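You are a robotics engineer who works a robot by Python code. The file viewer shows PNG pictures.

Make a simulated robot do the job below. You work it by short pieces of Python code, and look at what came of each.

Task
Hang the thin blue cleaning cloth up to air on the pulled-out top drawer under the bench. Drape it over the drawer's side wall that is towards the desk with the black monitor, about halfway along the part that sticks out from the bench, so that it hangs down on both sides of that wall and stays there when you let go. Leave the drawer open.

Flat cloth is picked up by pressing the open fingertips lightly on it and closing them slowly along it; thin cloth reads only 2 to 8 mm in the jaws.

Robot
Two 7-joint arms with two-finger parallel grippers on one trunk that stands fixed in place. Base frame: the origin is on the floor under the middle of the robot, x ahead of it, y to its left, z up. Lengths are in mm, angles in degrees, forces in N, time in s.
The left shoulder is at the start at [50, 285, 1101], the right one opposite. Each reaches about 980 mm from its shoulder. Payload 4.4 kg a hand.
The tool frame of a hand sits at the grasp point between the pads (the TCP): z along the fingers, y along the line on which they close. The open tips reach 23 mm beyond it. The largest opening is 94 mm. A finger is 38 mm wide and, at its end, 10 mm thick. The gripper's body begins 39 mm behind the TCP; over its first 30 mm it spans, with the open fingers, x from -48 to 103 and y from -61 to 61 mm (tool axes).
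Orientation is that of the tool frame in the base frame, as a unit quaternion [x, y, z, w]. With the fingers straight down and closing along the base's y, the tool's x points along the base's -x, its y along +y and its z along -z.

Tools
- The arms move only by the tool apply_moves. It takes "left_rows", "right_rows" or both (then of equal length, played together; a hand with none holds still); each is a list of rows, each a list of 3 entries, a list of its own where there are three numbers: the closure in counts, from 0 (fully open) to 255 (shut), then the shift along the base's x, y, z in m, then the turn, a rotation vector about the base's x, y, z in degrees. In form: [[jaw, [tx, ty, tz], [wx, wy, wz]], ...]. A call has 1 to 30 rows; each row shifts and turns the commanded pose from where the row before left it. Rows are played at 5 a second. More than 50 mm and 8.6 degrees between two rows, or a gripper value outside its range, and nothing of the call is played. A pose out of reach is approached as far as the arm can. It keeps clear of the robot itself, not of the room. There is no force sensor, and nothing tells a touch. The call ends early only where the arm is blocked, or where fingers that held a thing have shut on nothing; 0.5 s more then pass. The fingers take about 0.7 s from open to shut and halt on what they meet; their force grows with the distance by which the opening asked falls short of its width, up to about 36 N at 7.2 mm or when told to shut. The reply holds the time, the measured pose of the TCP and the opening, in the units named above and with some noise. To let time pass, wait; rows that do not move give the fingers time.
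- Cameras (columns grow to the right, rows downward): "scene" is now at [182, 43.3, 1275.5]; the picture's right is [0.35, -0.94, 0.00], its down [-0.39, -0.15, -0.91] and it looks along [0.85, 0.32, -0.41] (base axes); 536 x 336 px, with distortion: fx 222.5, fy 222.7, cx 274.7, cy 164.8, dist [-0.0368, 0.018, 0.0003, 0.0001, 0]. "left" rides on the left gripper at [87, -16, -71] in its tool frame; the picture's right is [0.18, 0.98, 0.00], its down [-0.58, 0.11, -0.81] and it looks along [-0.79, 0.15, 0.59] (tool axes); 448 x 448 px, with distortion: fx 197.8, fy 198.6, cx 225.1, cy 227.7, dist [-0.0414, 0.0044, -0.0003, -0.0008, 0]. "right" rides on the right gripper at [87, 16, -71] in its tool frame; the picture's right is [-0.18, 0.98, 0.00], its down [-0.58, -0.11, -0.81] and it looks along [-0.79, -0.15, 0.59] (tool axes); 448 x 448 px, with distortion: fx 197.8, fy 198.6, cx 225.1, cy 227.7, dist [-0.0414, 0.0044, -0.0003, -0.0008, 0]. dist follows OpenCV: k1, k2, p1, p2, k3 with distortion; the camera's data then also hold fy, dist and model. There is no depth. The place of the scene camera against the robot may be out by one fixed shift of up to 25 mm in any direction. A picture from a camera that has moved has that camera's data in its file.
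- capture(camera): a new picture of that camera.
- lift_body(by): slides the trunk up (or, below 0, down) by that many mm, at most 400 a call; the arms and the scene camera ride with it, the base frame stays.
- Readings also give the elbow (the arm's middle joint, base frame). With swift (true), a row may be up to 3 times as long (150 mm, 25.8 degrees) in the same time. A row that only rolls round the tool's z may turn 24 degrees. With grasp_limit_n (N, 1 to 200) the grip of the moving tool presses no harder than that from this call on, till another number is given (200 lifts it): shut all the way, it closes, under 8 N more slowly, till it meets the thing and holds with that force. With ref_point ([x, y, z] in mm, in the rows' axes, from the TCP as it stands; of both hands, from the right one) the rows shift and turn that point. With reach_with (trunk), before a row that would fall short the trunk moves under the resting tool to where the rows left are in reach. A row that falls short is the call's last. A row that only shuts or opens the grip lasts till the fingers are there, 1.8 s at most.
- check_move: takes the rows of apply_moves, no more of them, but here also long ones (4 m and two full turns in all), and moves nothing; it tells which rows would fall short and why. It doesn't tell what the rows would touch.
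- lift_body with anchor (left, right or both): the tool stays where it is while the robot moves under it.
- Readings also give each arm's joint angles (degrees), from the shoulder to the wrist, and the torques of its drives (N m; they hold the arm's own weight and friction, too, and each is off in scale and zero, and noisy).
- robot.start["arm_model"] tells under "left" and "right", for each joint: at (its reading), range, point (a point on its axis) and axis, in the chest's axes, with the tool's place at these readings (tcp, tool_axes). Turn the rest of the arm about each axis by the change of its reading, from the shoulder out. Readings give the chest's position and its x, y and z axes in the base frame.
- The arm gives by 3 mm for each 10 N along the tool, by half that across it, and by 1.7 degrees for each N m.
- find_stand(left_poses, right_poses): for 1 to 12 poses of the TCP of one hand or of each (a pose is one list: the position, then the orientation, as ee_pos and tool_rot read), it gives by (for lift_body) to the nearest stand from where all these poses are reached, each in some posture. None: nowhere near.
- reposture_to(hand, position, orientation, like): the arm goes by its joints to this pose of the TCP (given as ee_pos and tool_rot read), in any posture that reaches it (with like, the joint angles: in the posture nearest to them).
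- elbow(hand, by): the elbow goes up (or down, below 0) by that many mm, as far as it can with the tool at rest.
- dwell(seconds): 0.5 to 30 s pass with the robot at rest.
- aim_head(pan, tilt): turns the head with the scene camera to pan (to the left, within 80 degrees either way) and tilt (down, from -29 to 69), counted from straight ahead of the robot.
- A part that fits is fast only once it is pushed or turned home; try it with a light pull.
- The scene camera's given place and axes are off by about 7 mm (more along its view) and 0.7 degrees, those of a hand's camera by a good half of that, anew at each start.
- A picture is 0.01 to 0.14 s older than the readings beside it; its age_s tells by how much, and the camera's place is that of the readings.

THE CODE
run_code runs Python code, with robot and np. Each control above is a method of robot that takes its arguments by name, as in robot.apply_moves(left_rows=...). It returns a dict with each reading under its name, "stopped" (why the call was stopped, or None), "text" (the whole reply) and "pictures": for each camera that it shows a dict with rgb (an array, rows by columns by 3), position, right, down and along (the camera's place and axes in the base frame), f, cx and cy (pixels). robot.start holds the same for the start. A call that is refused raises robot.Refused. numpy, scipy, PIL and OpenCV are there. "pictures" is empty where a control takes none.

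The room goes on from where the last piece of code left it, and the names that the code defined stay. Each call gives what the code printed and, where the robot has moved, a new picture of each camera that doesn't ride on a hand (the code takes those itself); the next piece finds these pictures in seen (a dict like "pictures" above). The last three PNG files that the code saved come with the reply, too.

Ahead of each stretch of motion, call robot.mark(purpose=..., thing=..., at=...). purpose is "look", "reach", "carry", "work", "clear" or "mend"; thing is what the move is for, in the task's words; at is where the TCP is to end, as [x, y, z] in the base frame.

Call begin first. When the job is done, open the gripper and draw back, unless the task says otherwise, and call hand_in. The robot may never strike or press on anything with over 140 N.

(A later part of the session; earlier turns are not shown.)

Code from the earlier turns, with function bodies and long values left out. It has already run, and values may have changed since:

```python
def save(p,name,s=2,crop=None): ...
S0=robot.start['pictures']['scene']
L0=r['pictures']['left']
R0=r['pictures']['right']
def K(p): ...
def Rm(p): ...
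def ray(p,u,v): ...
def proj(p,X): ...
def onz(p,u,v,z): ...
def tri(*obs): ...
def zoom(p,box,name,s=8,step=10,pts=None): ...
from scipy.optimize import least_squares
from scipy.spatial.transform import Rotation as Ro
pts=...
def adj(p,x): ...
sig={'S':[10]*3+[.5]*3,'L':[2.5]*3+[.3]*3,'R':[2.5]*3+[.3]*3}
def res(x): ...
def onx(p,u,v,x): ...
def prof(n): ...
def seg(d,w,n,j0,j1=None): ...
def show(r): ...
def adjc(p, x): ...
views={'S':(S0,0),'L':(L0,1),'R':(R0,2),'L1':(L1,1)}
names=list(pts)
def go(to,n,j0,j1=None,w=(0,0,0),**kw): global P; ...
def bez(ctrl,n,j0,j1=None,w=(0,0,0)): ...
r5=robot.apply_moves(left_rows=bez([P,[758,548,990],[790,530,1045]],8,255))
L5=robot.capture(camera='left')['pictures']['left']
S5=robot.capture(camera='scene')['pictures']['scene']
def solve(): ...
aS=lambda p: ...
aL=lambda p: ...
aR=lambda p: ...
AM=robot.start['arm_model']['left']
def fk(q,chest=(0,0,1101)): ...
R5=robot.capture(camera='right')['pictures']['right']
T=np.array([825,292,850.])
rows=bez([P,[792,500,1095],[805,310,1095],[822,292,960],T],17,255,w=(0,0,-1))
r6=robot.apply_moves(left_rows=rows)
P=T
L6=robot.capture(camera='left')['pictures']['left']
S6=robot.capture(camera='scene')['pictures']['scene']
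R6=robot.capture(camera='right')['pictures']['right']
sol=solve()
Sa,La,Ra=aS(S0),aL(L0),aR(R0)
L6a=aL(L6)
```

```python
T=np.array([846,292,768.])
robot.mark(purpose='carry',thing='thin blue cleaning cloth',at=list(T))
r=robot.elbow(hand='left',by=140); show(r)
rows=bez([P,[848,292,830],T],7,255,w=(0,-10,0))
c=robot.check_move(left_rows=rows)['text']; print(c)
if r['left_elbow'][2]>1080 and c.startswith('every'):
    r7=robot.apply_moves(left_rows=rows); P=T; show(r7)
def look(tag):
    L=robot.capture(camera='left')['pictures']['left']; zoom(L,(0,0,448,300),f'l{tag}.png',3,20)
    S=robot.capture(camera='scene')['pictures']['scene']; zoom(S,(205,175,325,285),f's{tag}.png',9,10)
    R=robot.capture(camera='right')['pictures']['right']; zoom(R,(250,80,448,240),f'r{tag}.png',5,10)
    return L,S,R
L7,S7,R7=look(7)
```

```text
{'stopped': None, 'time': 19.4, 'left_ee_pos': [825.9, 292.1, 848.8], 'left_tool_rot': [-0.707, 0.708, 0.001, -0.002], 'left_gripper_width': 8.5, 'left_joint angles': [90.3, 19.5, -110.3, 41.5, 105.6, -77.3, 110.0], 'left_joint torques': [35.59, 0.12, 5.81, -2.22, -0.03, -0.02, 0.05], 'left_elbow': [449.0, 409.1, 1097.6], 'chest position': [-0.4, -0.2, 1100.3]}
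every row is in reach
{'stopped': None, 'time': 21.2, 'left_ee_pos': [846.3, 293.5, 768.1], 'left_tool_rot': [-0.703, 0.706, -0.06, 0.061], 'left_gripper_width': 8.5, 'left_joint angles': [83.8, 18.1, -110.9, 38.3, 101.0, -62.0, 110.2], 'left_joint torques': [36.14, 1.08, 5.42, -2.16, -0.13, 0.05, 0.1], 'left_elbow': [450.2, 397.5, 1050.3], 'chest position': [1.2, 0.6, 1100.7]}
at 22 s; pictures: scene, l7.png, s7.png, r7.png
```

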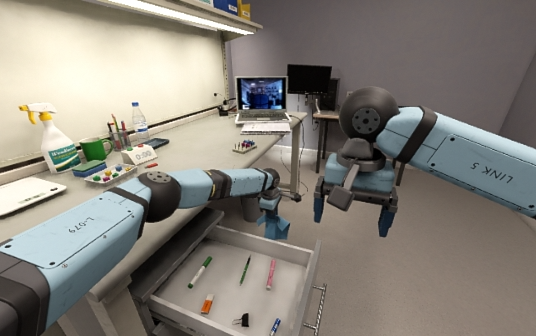

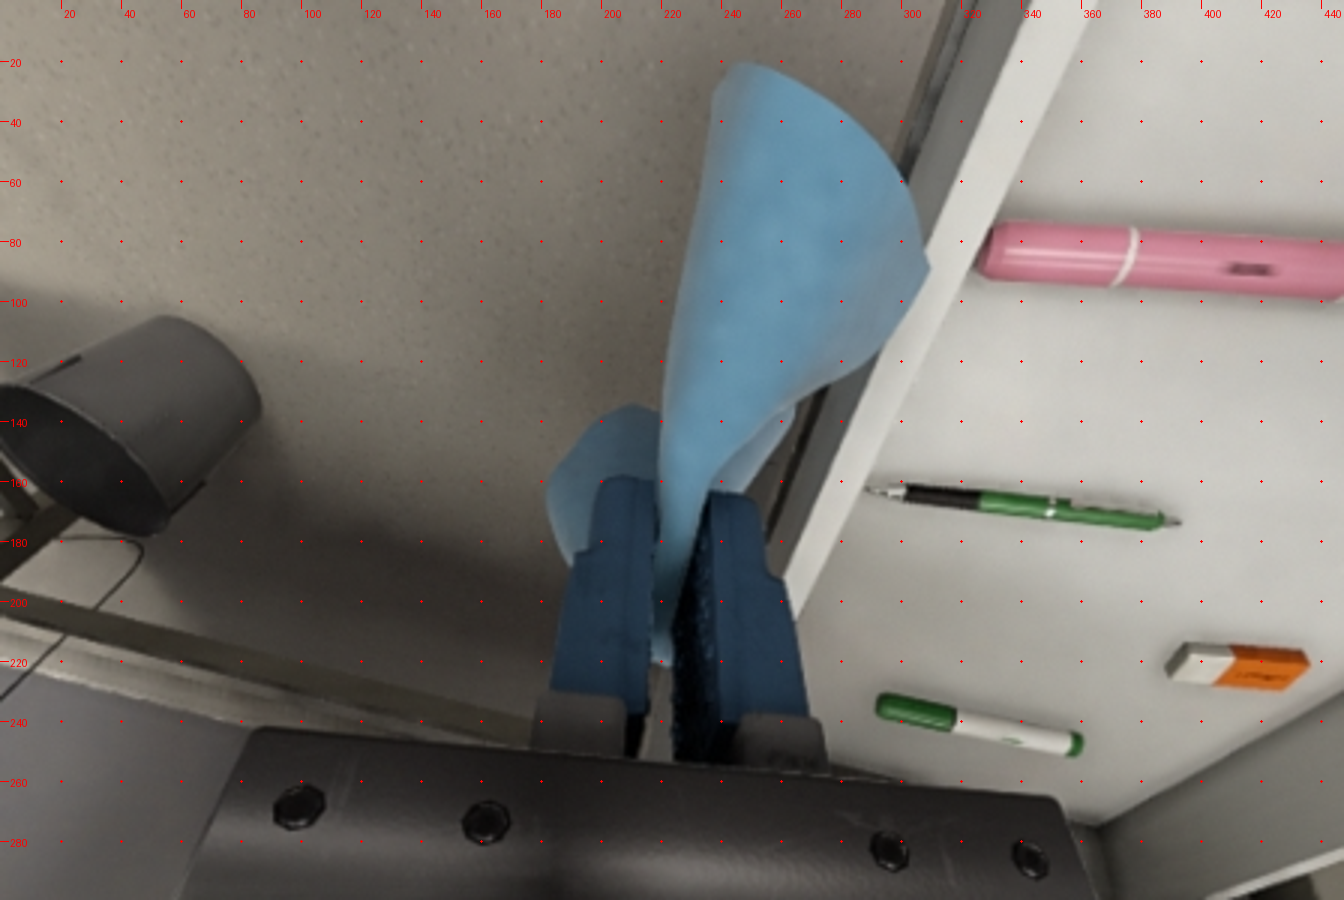

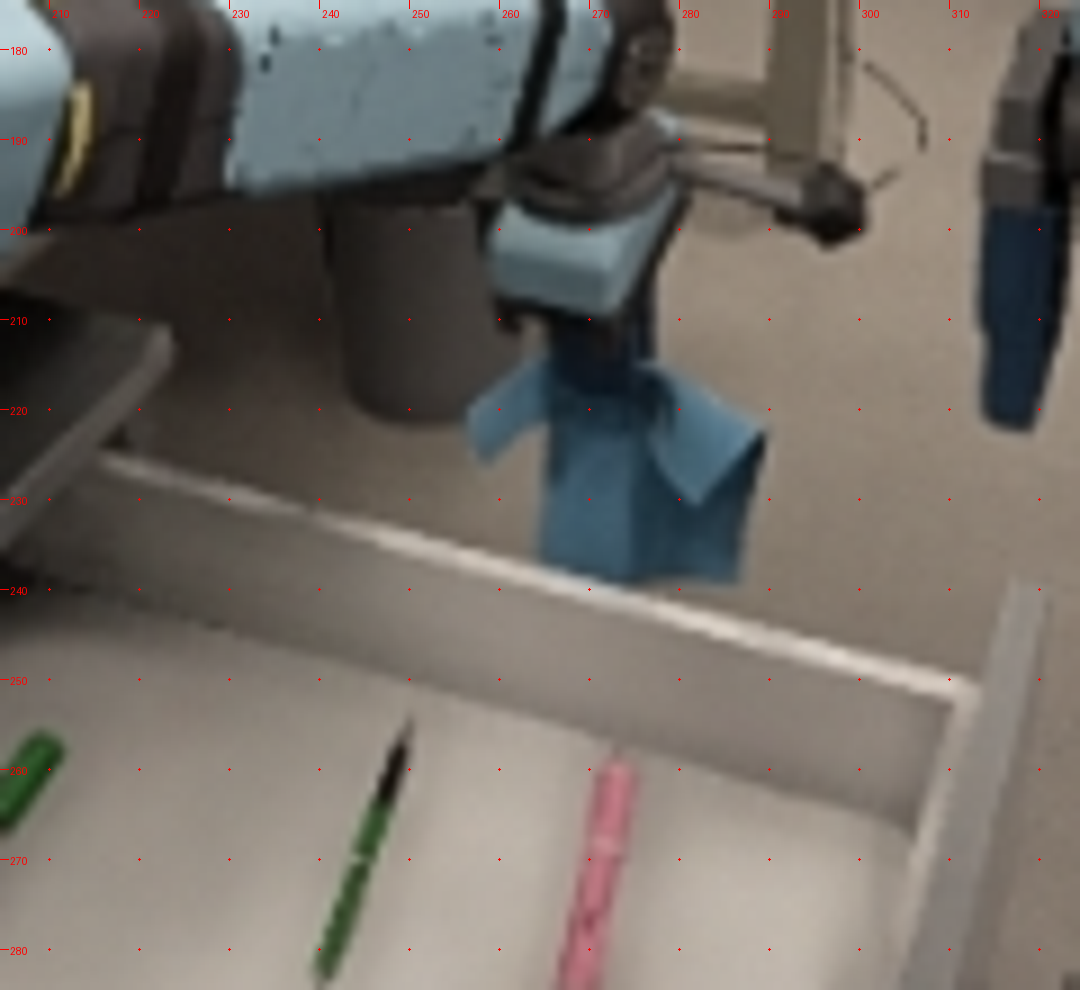

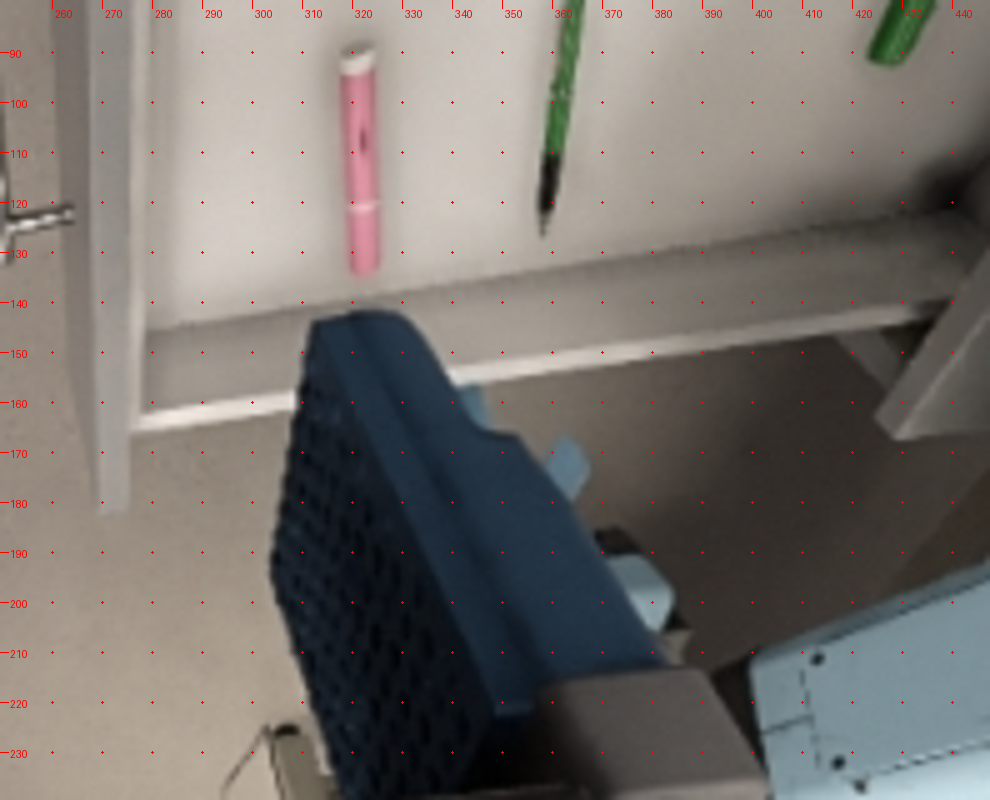

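```python
L7a=aL(L7)
for z in (658,662,666):
  print('top',z,[onz(L7a,*uv,z).round(1) for uv in [(344,0),(365.5,0),(260.5,192),(264.5,206)]])
print('NR corner',tri((aS(S7),281.8,230.7),(L7a,309.7,88.7)))
print('NL',tri((aS(S7),258.5,226.3),(aR(R7),362.5,166.5)))
print('apex',onz(L7a,264.5,137,635))
```

```text
top 658 [array([808. , 203.1, 658. ]), array([796.2, 200.5, 658. ]), array([808.5, 361.2, 658. ]), array([796.4, 381.7, 658. ])]
top 662 [array([808.8, 203.1, 662. ]), array([797.3, 200.6, 662. ]), array([809.3, 357.8, 662. ]), array([797.5, 377.8, 662. ])]
top 666 [array([809.7, 203.2, 666. ]), array([798.4, 200.7, 666. ]), array([810.2, 354.4, 666. ]), array([798.7, 374. , 666. ])]
NR corner (array([817.3, 237.8, 710.2]), [0.2, 0.2])
NL (array([814.8, 334.9, 706.2]), [0.7, 0.7])
apex [823.04988667 307.43737193 635.        ]
at 22 s; pictures: none, as the robot has not moved
```

```python
T=np.array([780,292,708.])
robot.mark(purpose='carry',thing='thin blue cleaning cloth',at=[768,292,698])
rows=bez([P,[843,292,725],[805,292,735],T],9,255)
r8=robot.apply_moves(left_rows=rows); P=T; show(r8)
L8,S8,R8=look(8)
```

```text
{'stopped': None, 'time': 24.4, 'left_ee_pos': [780.9, 291.7, 708.1], 'left_tool_rot': [-0.703, 0.706, -0.061, 0.061], 'left_gripper_width': 8.5, 'left_joint angles': [83.1, 25.9, -115.4, 56.7, 95.0, -54.5, 122.6], 'left_joint torques': [33.31, 0.58, 7.41, -2.15, -0.03, 0.11, 0.01], 'left_elbow': [430.3, 448.2, 1044.8], 'chest position': [0.2, 0.4, 1100.7]}
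at 25 s; pictures: scene, l8.png, s8.png, r8.png
```

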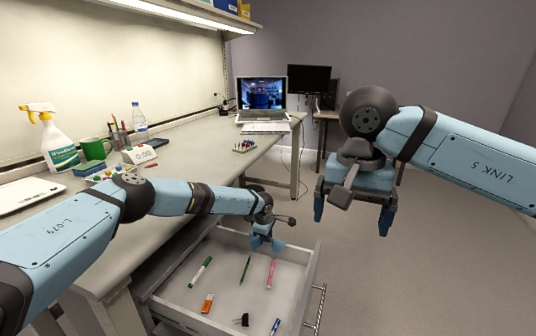

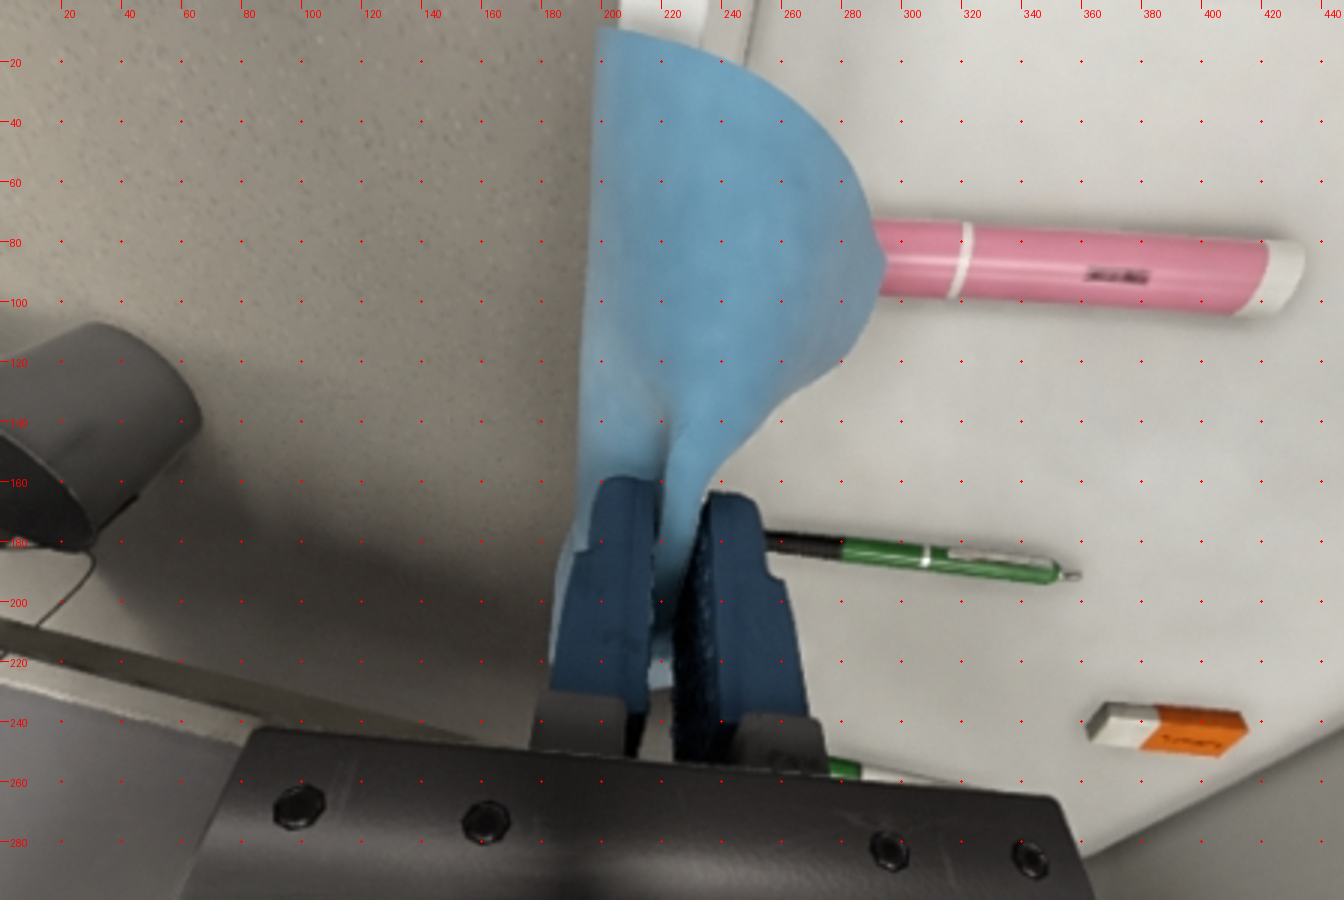

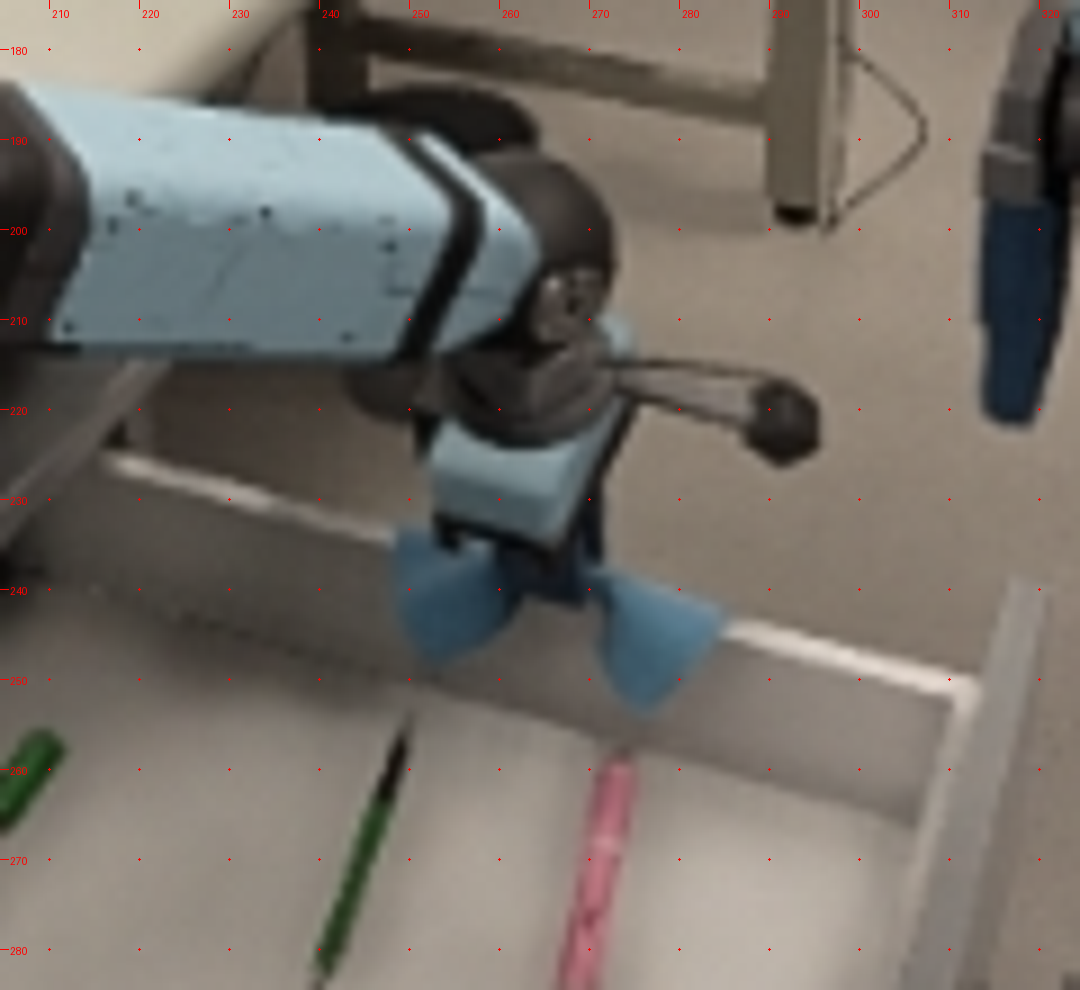

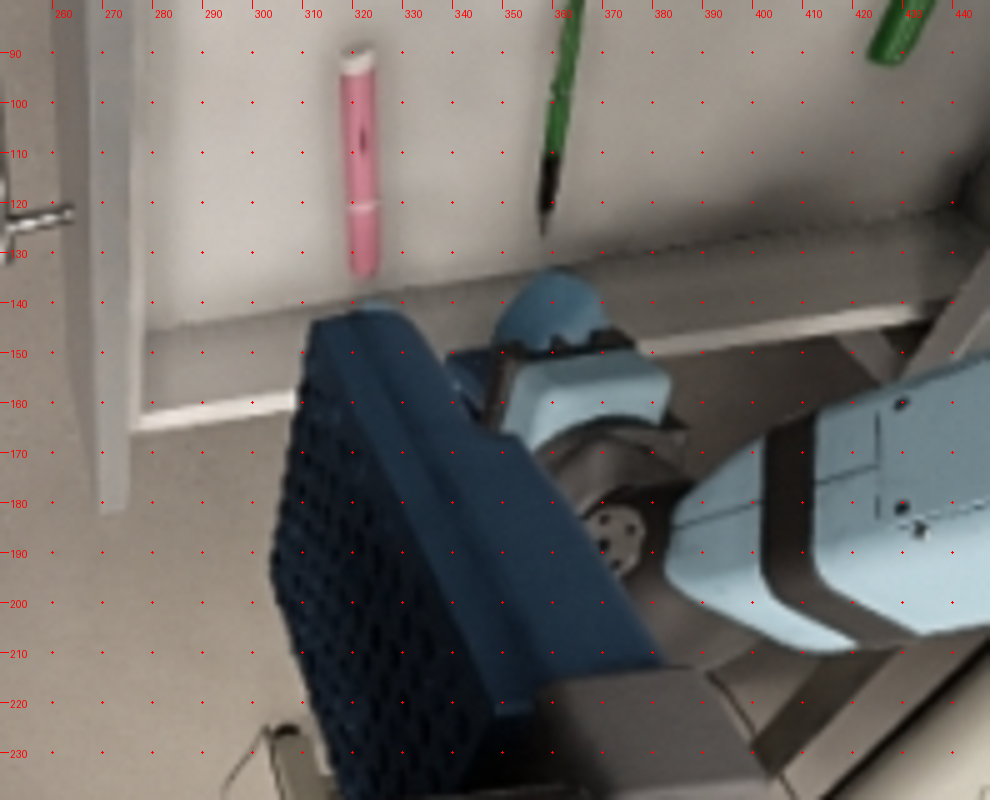

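```python
L8a=aL(L8)
NR=tri((aS(S8),276,254.3),(L8a,295,86.5));print('NR',NR)
print('NL',tri((aS(S8),253,248.5),(aR(R8),360.5,133.5)))
E=[onz(L8a,*uv,z) for uv,z in [((199,9),662),((220,12),667),((250,23),667),((272,43),663),((286,67),656),((295,86.5),NR[0][2])]]
print(np.round(E,1),np.linalg.norm(np.diff(E,axis=0),axis=1).round(1))
print(onz(aS(S8),248,234,665),onz(aS(S8),285,243,665))
```

```text
NR (array([758.2, 240.7, 644.3]), [0.8, 0.8])
NL (array([756.3, 334.7, 643.5]), [1.4, 1.4])
[[811.9 219.3 662. ]
 [801.9 218.  667. ]
 [789.1 218.8 667. ]
 [778.1 223.5 663. ]
 [768.  231.7 656. ]
 [758.1 241.5 644.3]] [11.3 12.9 12.6 14.8 18.1]
[799.54573187 375.81761188 665.        ] [804.28945664 219.99777505 665.        ]
at 25 s; pictures: none, as the robot has not moved
```

```python
T=np.array([760,290,678.])
robot.mark(purpose='carry',thing='thin blue cleaning cloth',at=list(T))
r9=robot.apply_moves(left_rows=bez([P,[764,291,698],T],5,255)); P=T; show(r9)
L9,S9,R9=look(9)
```

```text
{'stopped': None, 'time': 26.8, 'left_ee_pos': [760.5, 289.6, 677.7], 'left_tool_rot': [-0.703, 0.706, -0.061, 0.061], 'left_gripper_width': 8.5, 'left_joint angles': [81.2, 26.8, -116.0, 59.4, 92.3, -52.0, 125.6], 'left_joint torques': [32.28, 0.89, 7.21, -1.61, -0.16, 0.18, 0.11], 'left_elbow': [425.2, 461.3, 1034.7], 'chest position': [0.2, 0.4, 1100.7]}
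at 27 s; pictures: scene, l9.png, s9.png, r9.png
```

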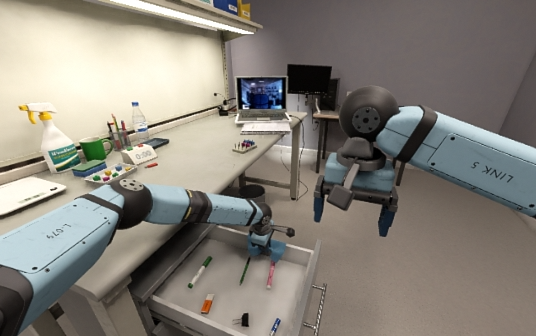

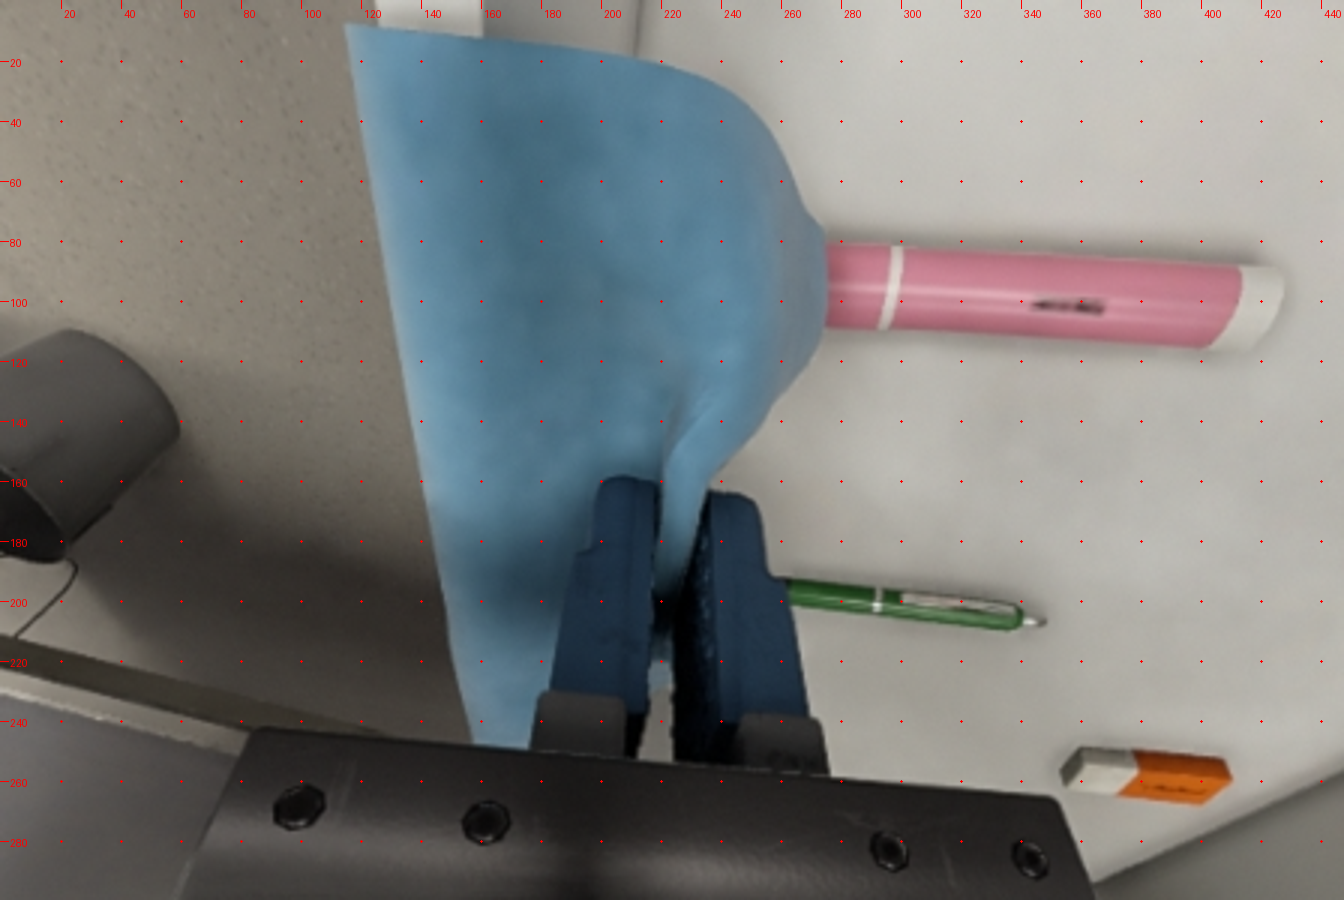

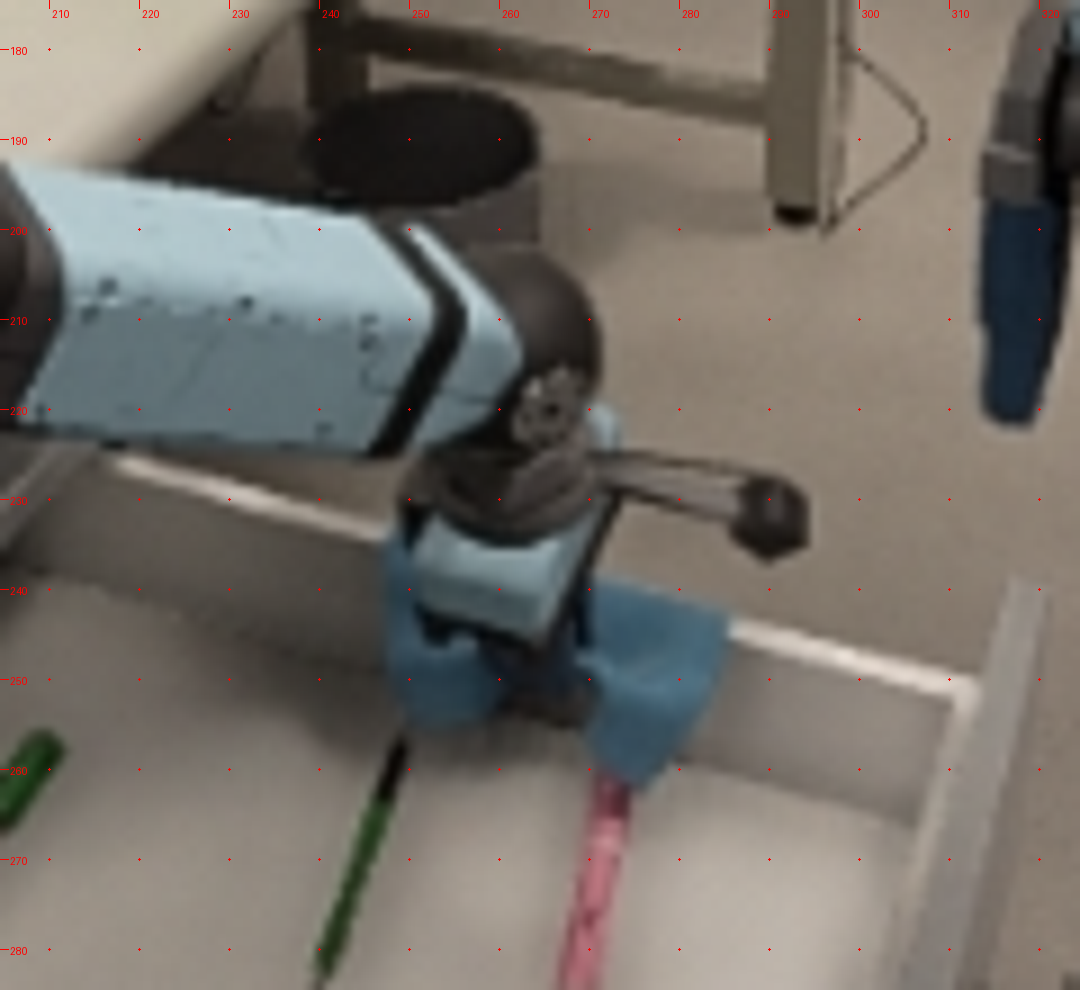

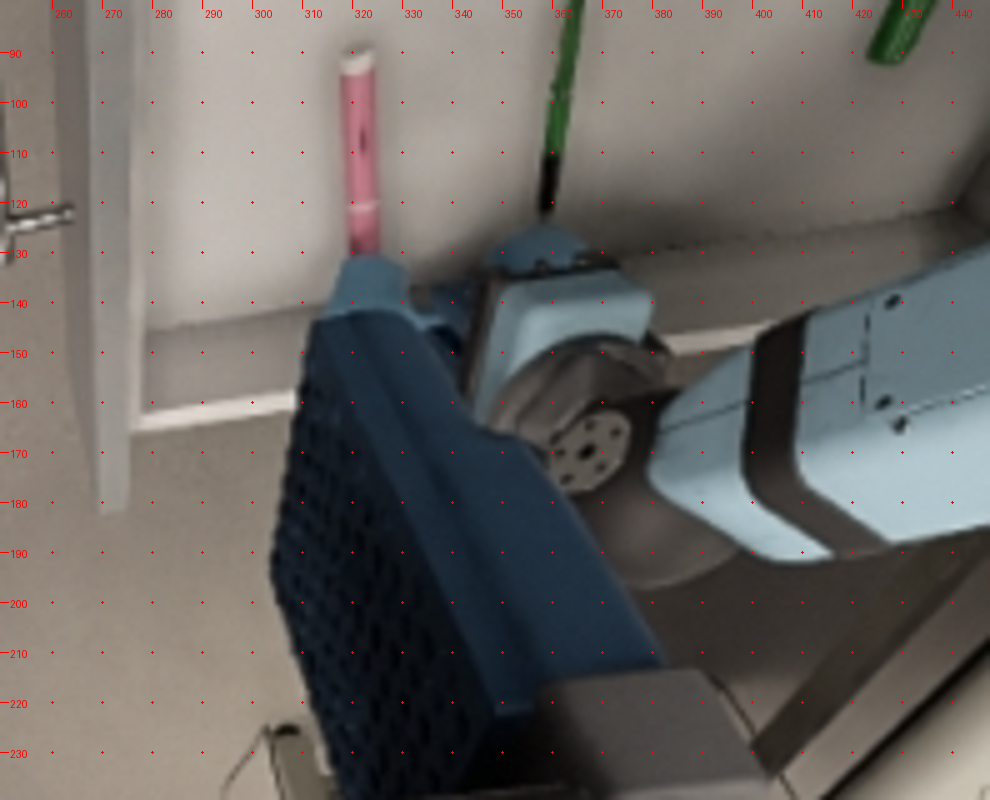

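```python
L9a=aL(L9)
NR=tri((aS(S9),276,262.5),(L9a,274,76));print('NR',NR)
E=[onz(L9a,*uv,z) for uv,z in [((143,11),666),((180,14.5),662),((220,20.5),655),((248,35),648),((262,56),636),((274,76),NR[0][2])]]
d=np.linalg.norm(np.diff(E,axis=0),axis=1);print(np.round(E,1),d.round(1),d.sum())
```

```text
NR (array([752.5, 237.6, 608.5]), [0.1, 0.1])
[[803.4 216.  666. ]
 [792.4 215.1 662. ]
 [780.1 214.9 655. ]
 [769.8 217.6 648. ]
 [762.5 224.9 636. ]
 [752.5 237.5 608.5]] [11.7 14.2 12.7 15.9 31.8] 86.33633308750832
at 27 s; pictures: none, as the robot has not moved
```

```python
robot.mark(purpose='clear',thing='thin blue cleaning cloth',at=[825,270,850])
r10=robot.apply_moves(left_rows=[[205,[0,0,0],[0,0,0]],[170,[0,0,0],[0,0,0]]]); show(r10)
L10,S10,R10=look(10)
```

```text
{'stopped': None, 'time': 28.3, 'left_ee_pos': [760.4, 289.7, 677.4], 'left_tool_rot': [-0.703, 0.706, -0.061, 0.061], 'left_gripper_width': 31.7, 'left_joint angles': [81.2, 26.8, -116.0, 59.4, 92.3, -52.0, 125.6], 'left_joint torques': [32.76, 0.99, 7.04, -1.55, -0.1, 0.11, 0.04], 'left_elbow': [425.2, 461.3, 1034.7], 'chest position': [0.2, 0.4, 1100.7]}
at 29 s; pictures: scene, l10.png, s10.png, r10.png
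```

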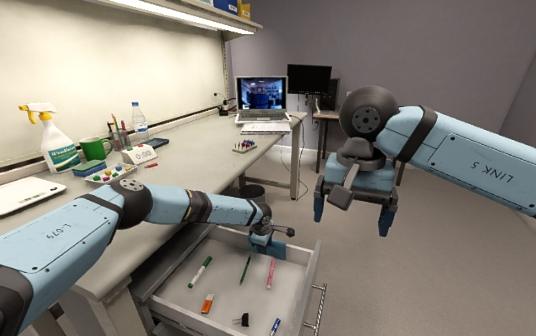

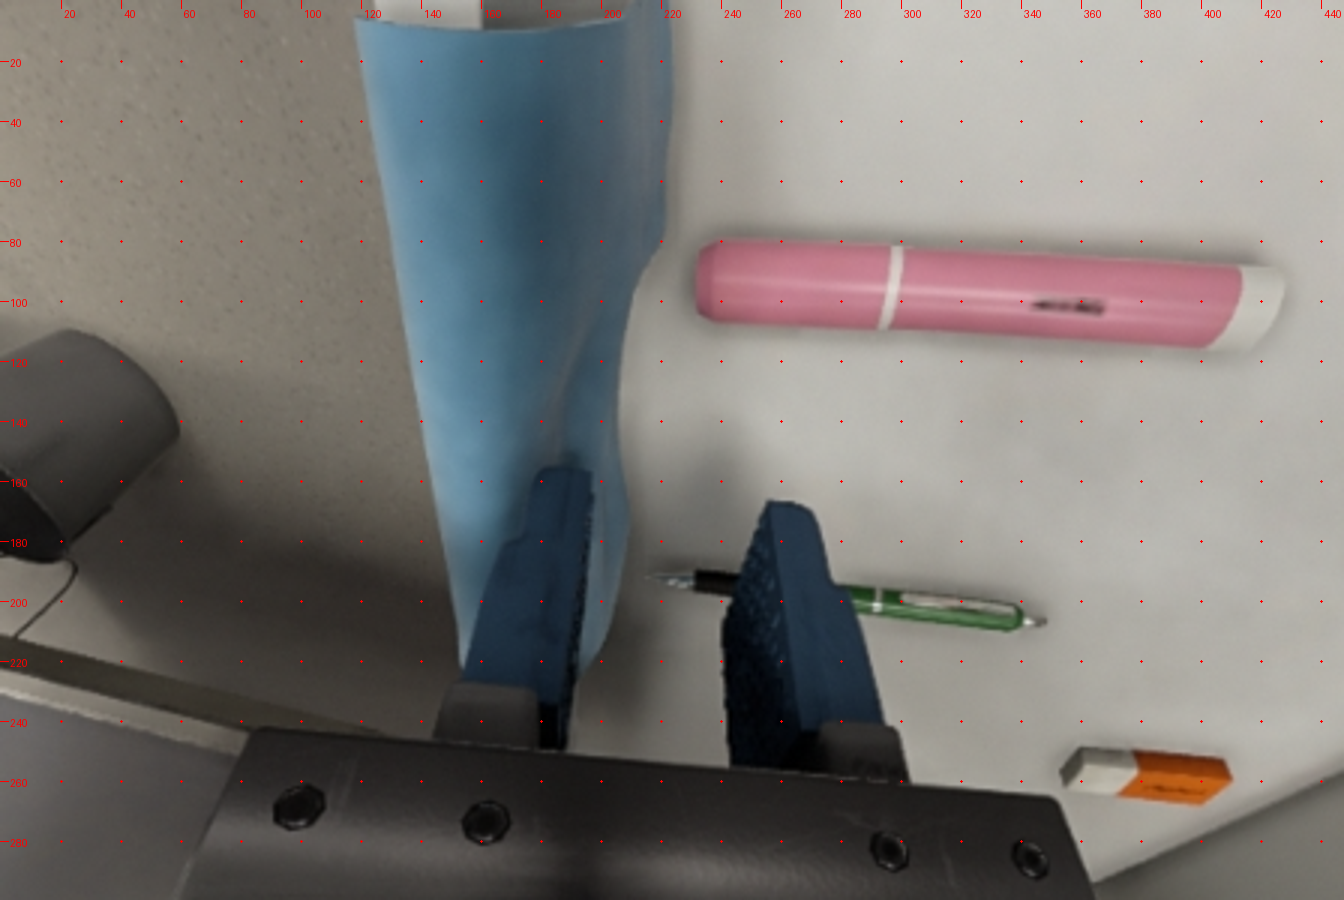

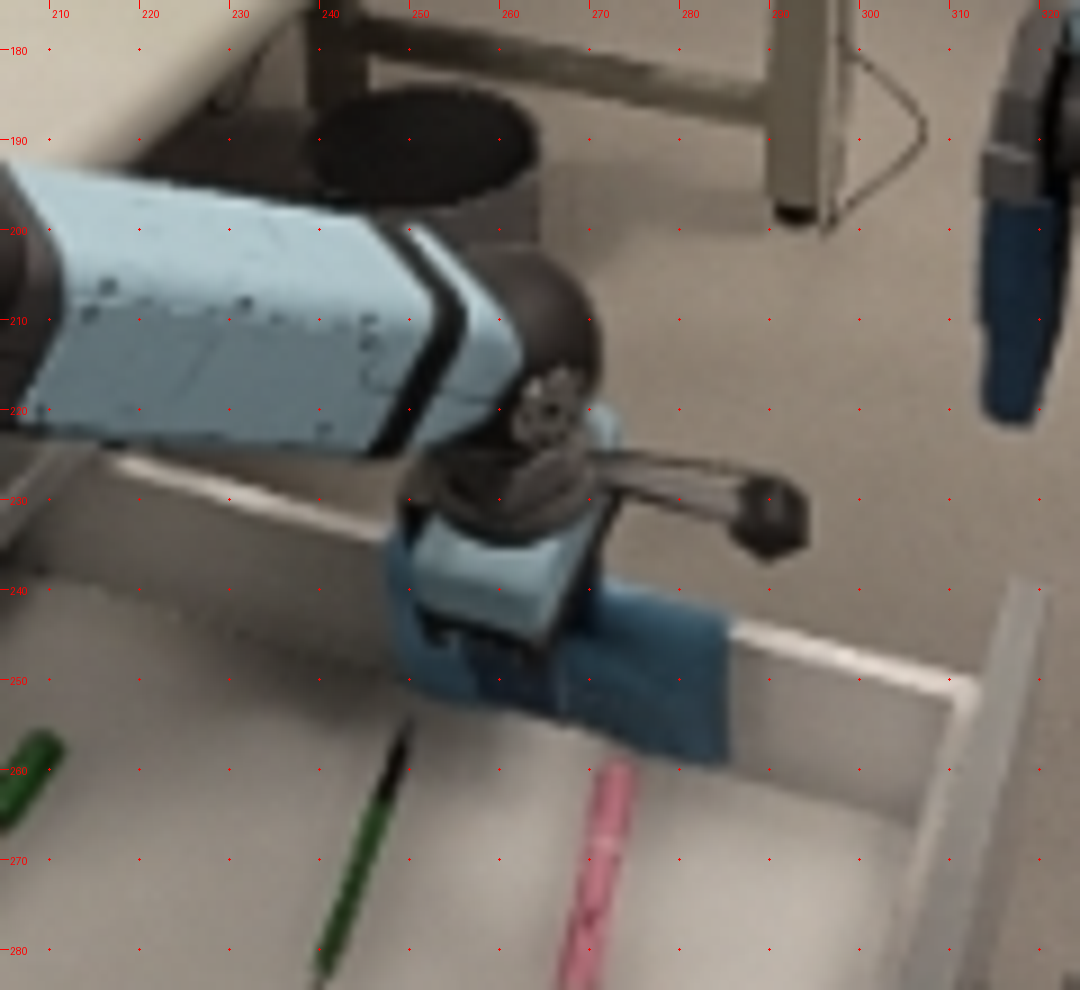

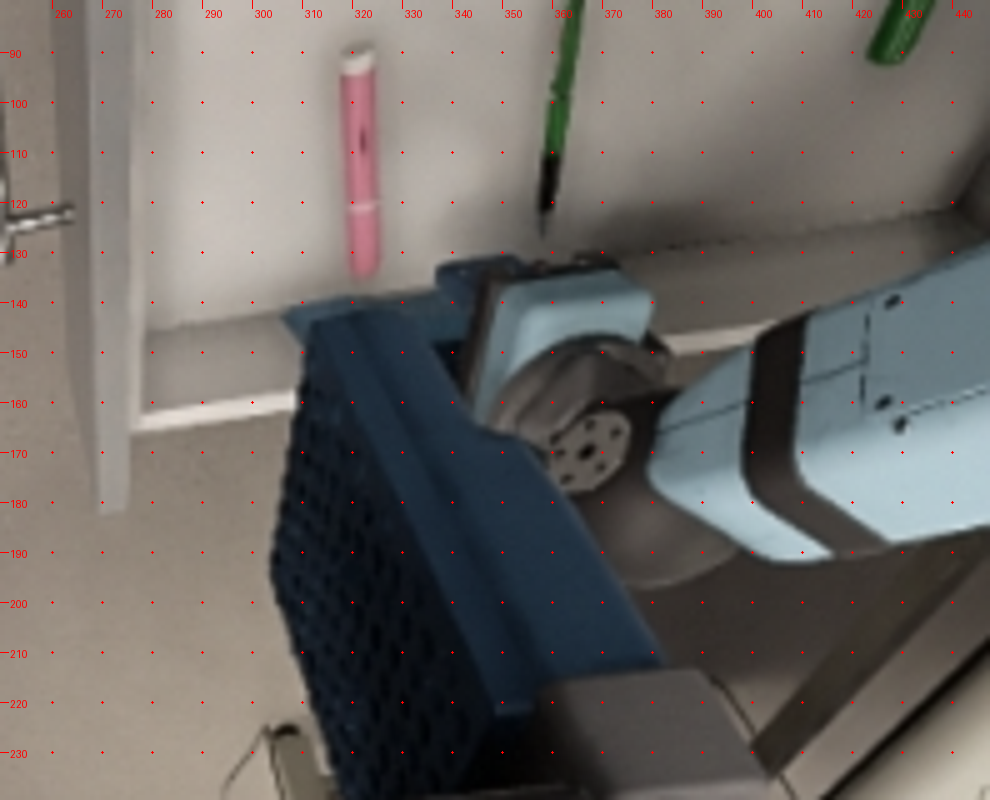

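```python
T=np.array([852,275,870.])
robot.mark(purpose='clear',thing='thin blue cleaning cloth',at=list(T))
rows=bez([P,[742,288,770],T],10,170)
for i,j in zip(range(4,10),np.linspace(170,0,7)[1:]): rows[i][0]=int(j)
r11=robot.apply_moves(left_rows=rows); P=T; show(r11)
L11,S11,R11=look(11)
```

```text
{'stopped': None, 'time': 31.7, 'left_ee_pos': [852.6, 274.6, 871.1], 'left_tool_rot': [-0.704, 0.705, -0.062, 0.06], 'left_gripper_width': 93.8, 'left_joint angles': [91.5, 19.1, -109.1, 42.8, 101.0, -69.4, 112.8], 'left_joint torques': [35.33, -0.7, 6.3, -2.46, -0.09, 0.1, 0.04], 'left_elbow': [453.8, 404.7, 1105.3], 'chest position': [0.2, 0.4, 1101.2]}
at 32 s; pictures: scene, l11.png, s11.png, r11.png
```

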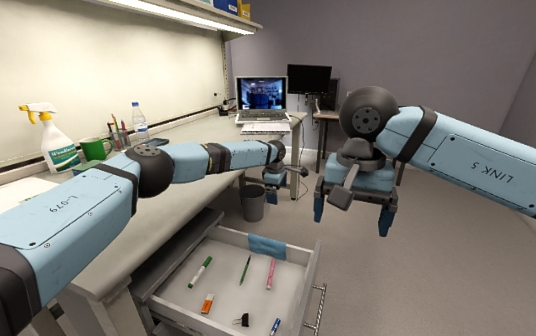

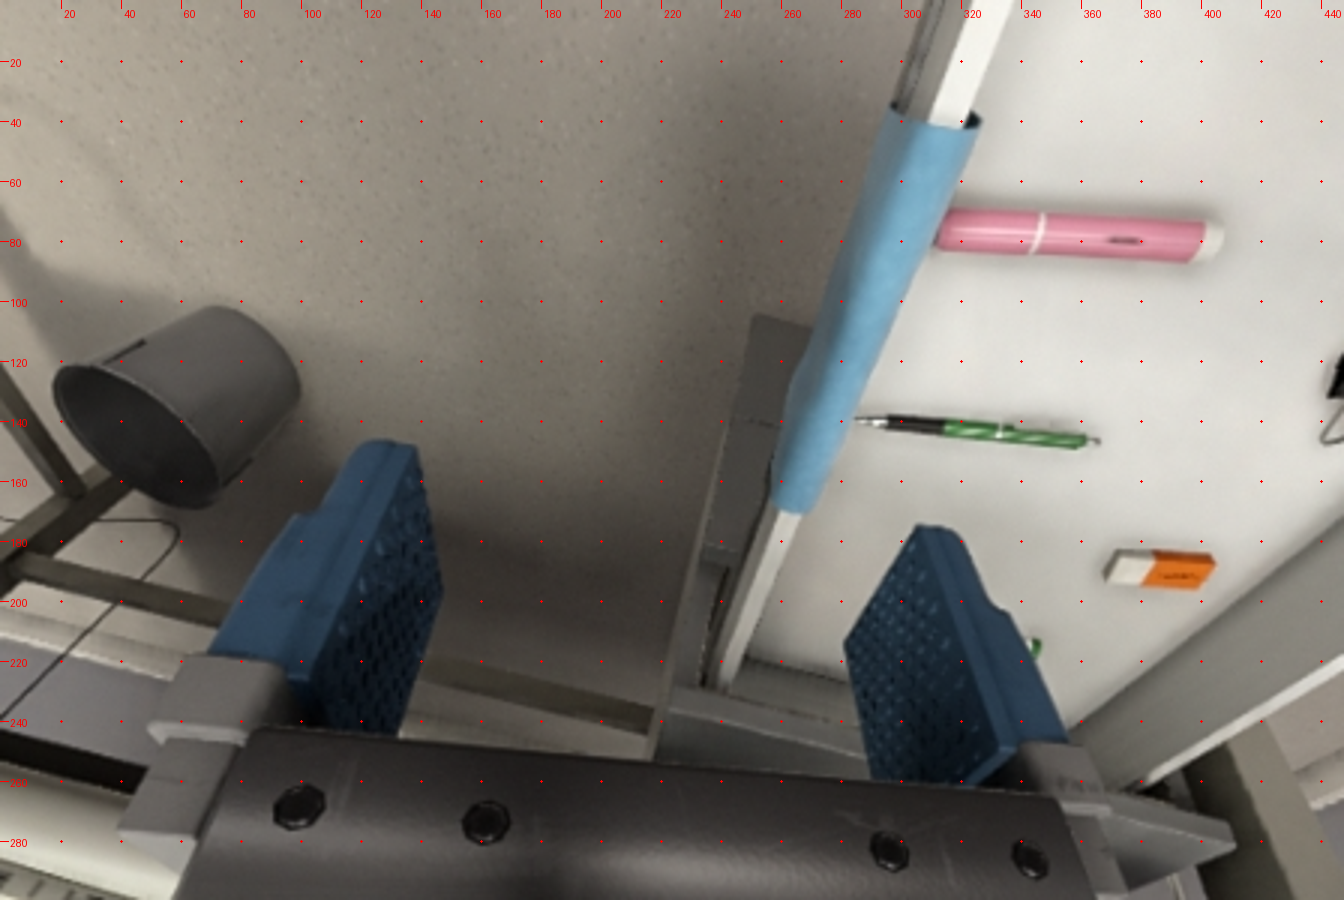

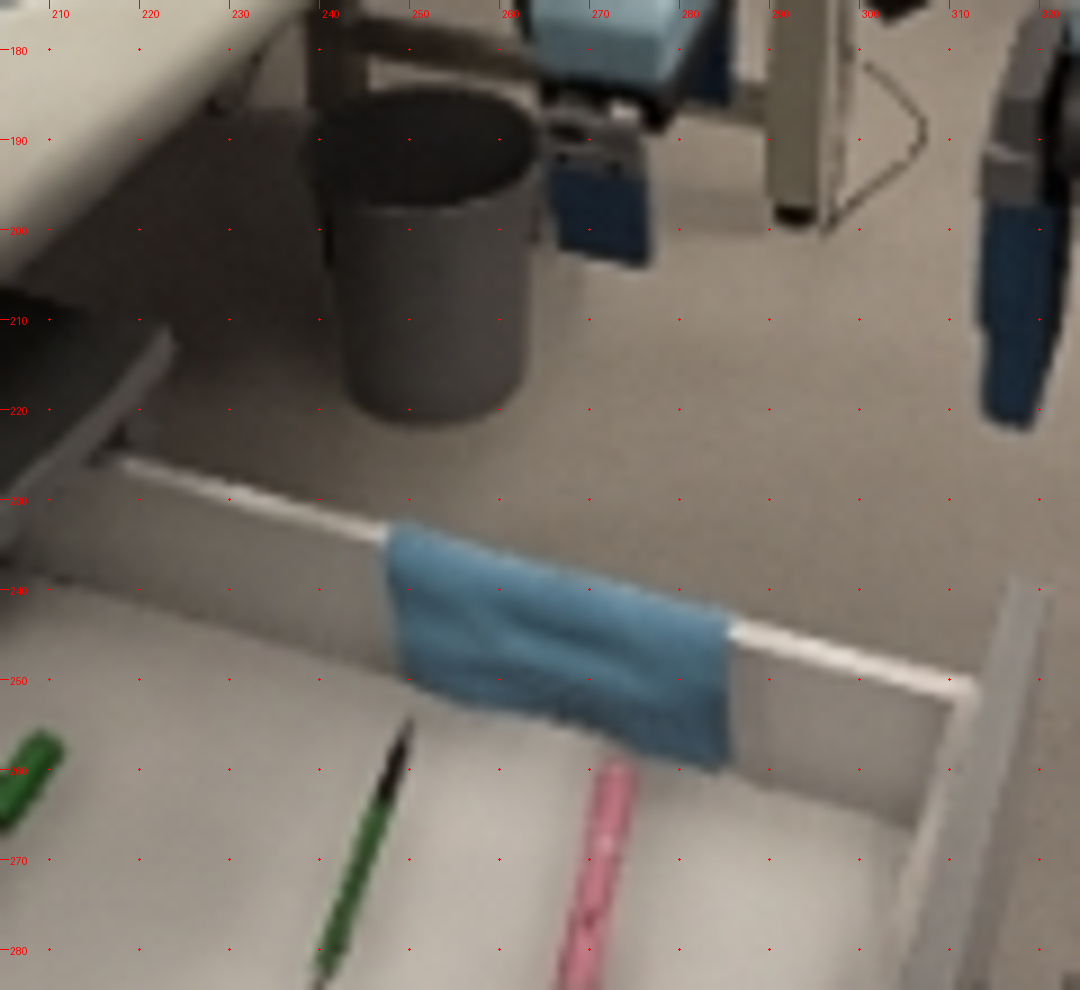

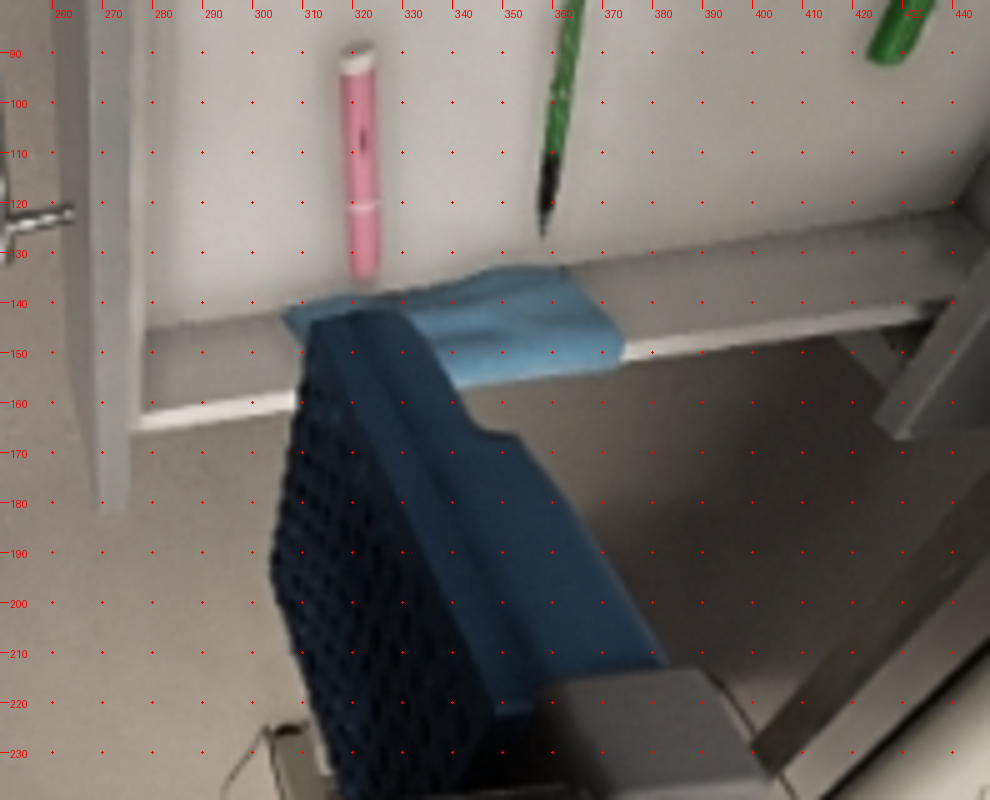

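```python
L11a=aL(L11)
a=onz(L11a,316,41.5,665);b=onz(L11a,263,170,665);print('ends on the wall',a.round(1),b.round(1),'middle y',(a[1]+b[1])/2)
print('outer corner',onx(L11a,296.3,33.5,822))
for z in (585,592,600):
    print(z,[onz(aL(L10),*uv,z).round(0) for uv in [(223,10),(221,77),(205.5,135),(209,172),(200,217)]],[onz(aR(R11),*uv,z).round(0) for uv in [(305.8,142.3),(320,138.3),(335,137),(350,133),(362,133)]])
robot.dwell(seconds=3)
L12,S12,R12=look(12)
def mask(p):
    f=p['rgb'].astype(int); return (f[...,2]-f[...,0]>30)
for A,B,box in((S11,S12,np.s_[225:270,240:295]),(L11,L12,np.s_[20:172,250:335])):
    m,n=mask(A)[box],mask(B)[box]; print(m.sum(),n.sum(),np.argwhere(m).mean(0),np.argwhere(n).mean(0))
zoom(L12,(235,15,350,190),'l12.png',6,10)
```

```text
ends on the wall [802.8 215.7 665. ] [805.1 378.5 665. ] middle y 297.1043703609974
outer corner [822.         216.31467685 642.34519454]
585 [array([791., 218., 585.]), array([787., 252., 585.]), array([794., 298., 585.]), array([786., 337., 585.]), array([790., 414., 585.])] [array([798., 214., 585.]), array([792., 255., 585.]), array([795., 299., 585.]), array([790., 340., 585.]), array([795., 375., 585.])]
592 [array([790., 218., 592.]), array([786., 250., 592.]), array([792., 294., 592.]), array([785., 332., 592.]), array([789., 406., 592.])] [array([793., 212., 592.]), array([787., 252., 592.]), array([791., 295., 592.]), array([785., 336., 592.]), array([791., 371., 592.])]
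600 [array([789., 217., 600.]), array([785., 248., 600.]), array([791., 290., 600.]), array([784., 325., 600.]), array([787., 395., 600.])] [array([788., 209., 600.]), array([782., 249., 600.]), array([785., 292., 600.]), array([780., 332., 600.]), array([785., 366., 600.])]
457 457 [19.55142232 25.91466083] [19.63238512 25.99562363]
2478 2370 [79.44713479 40.35794996] [79.58312236 40.64008439]
at 35 s; pictures: scene, s12.png, r12.png, l12.png
```

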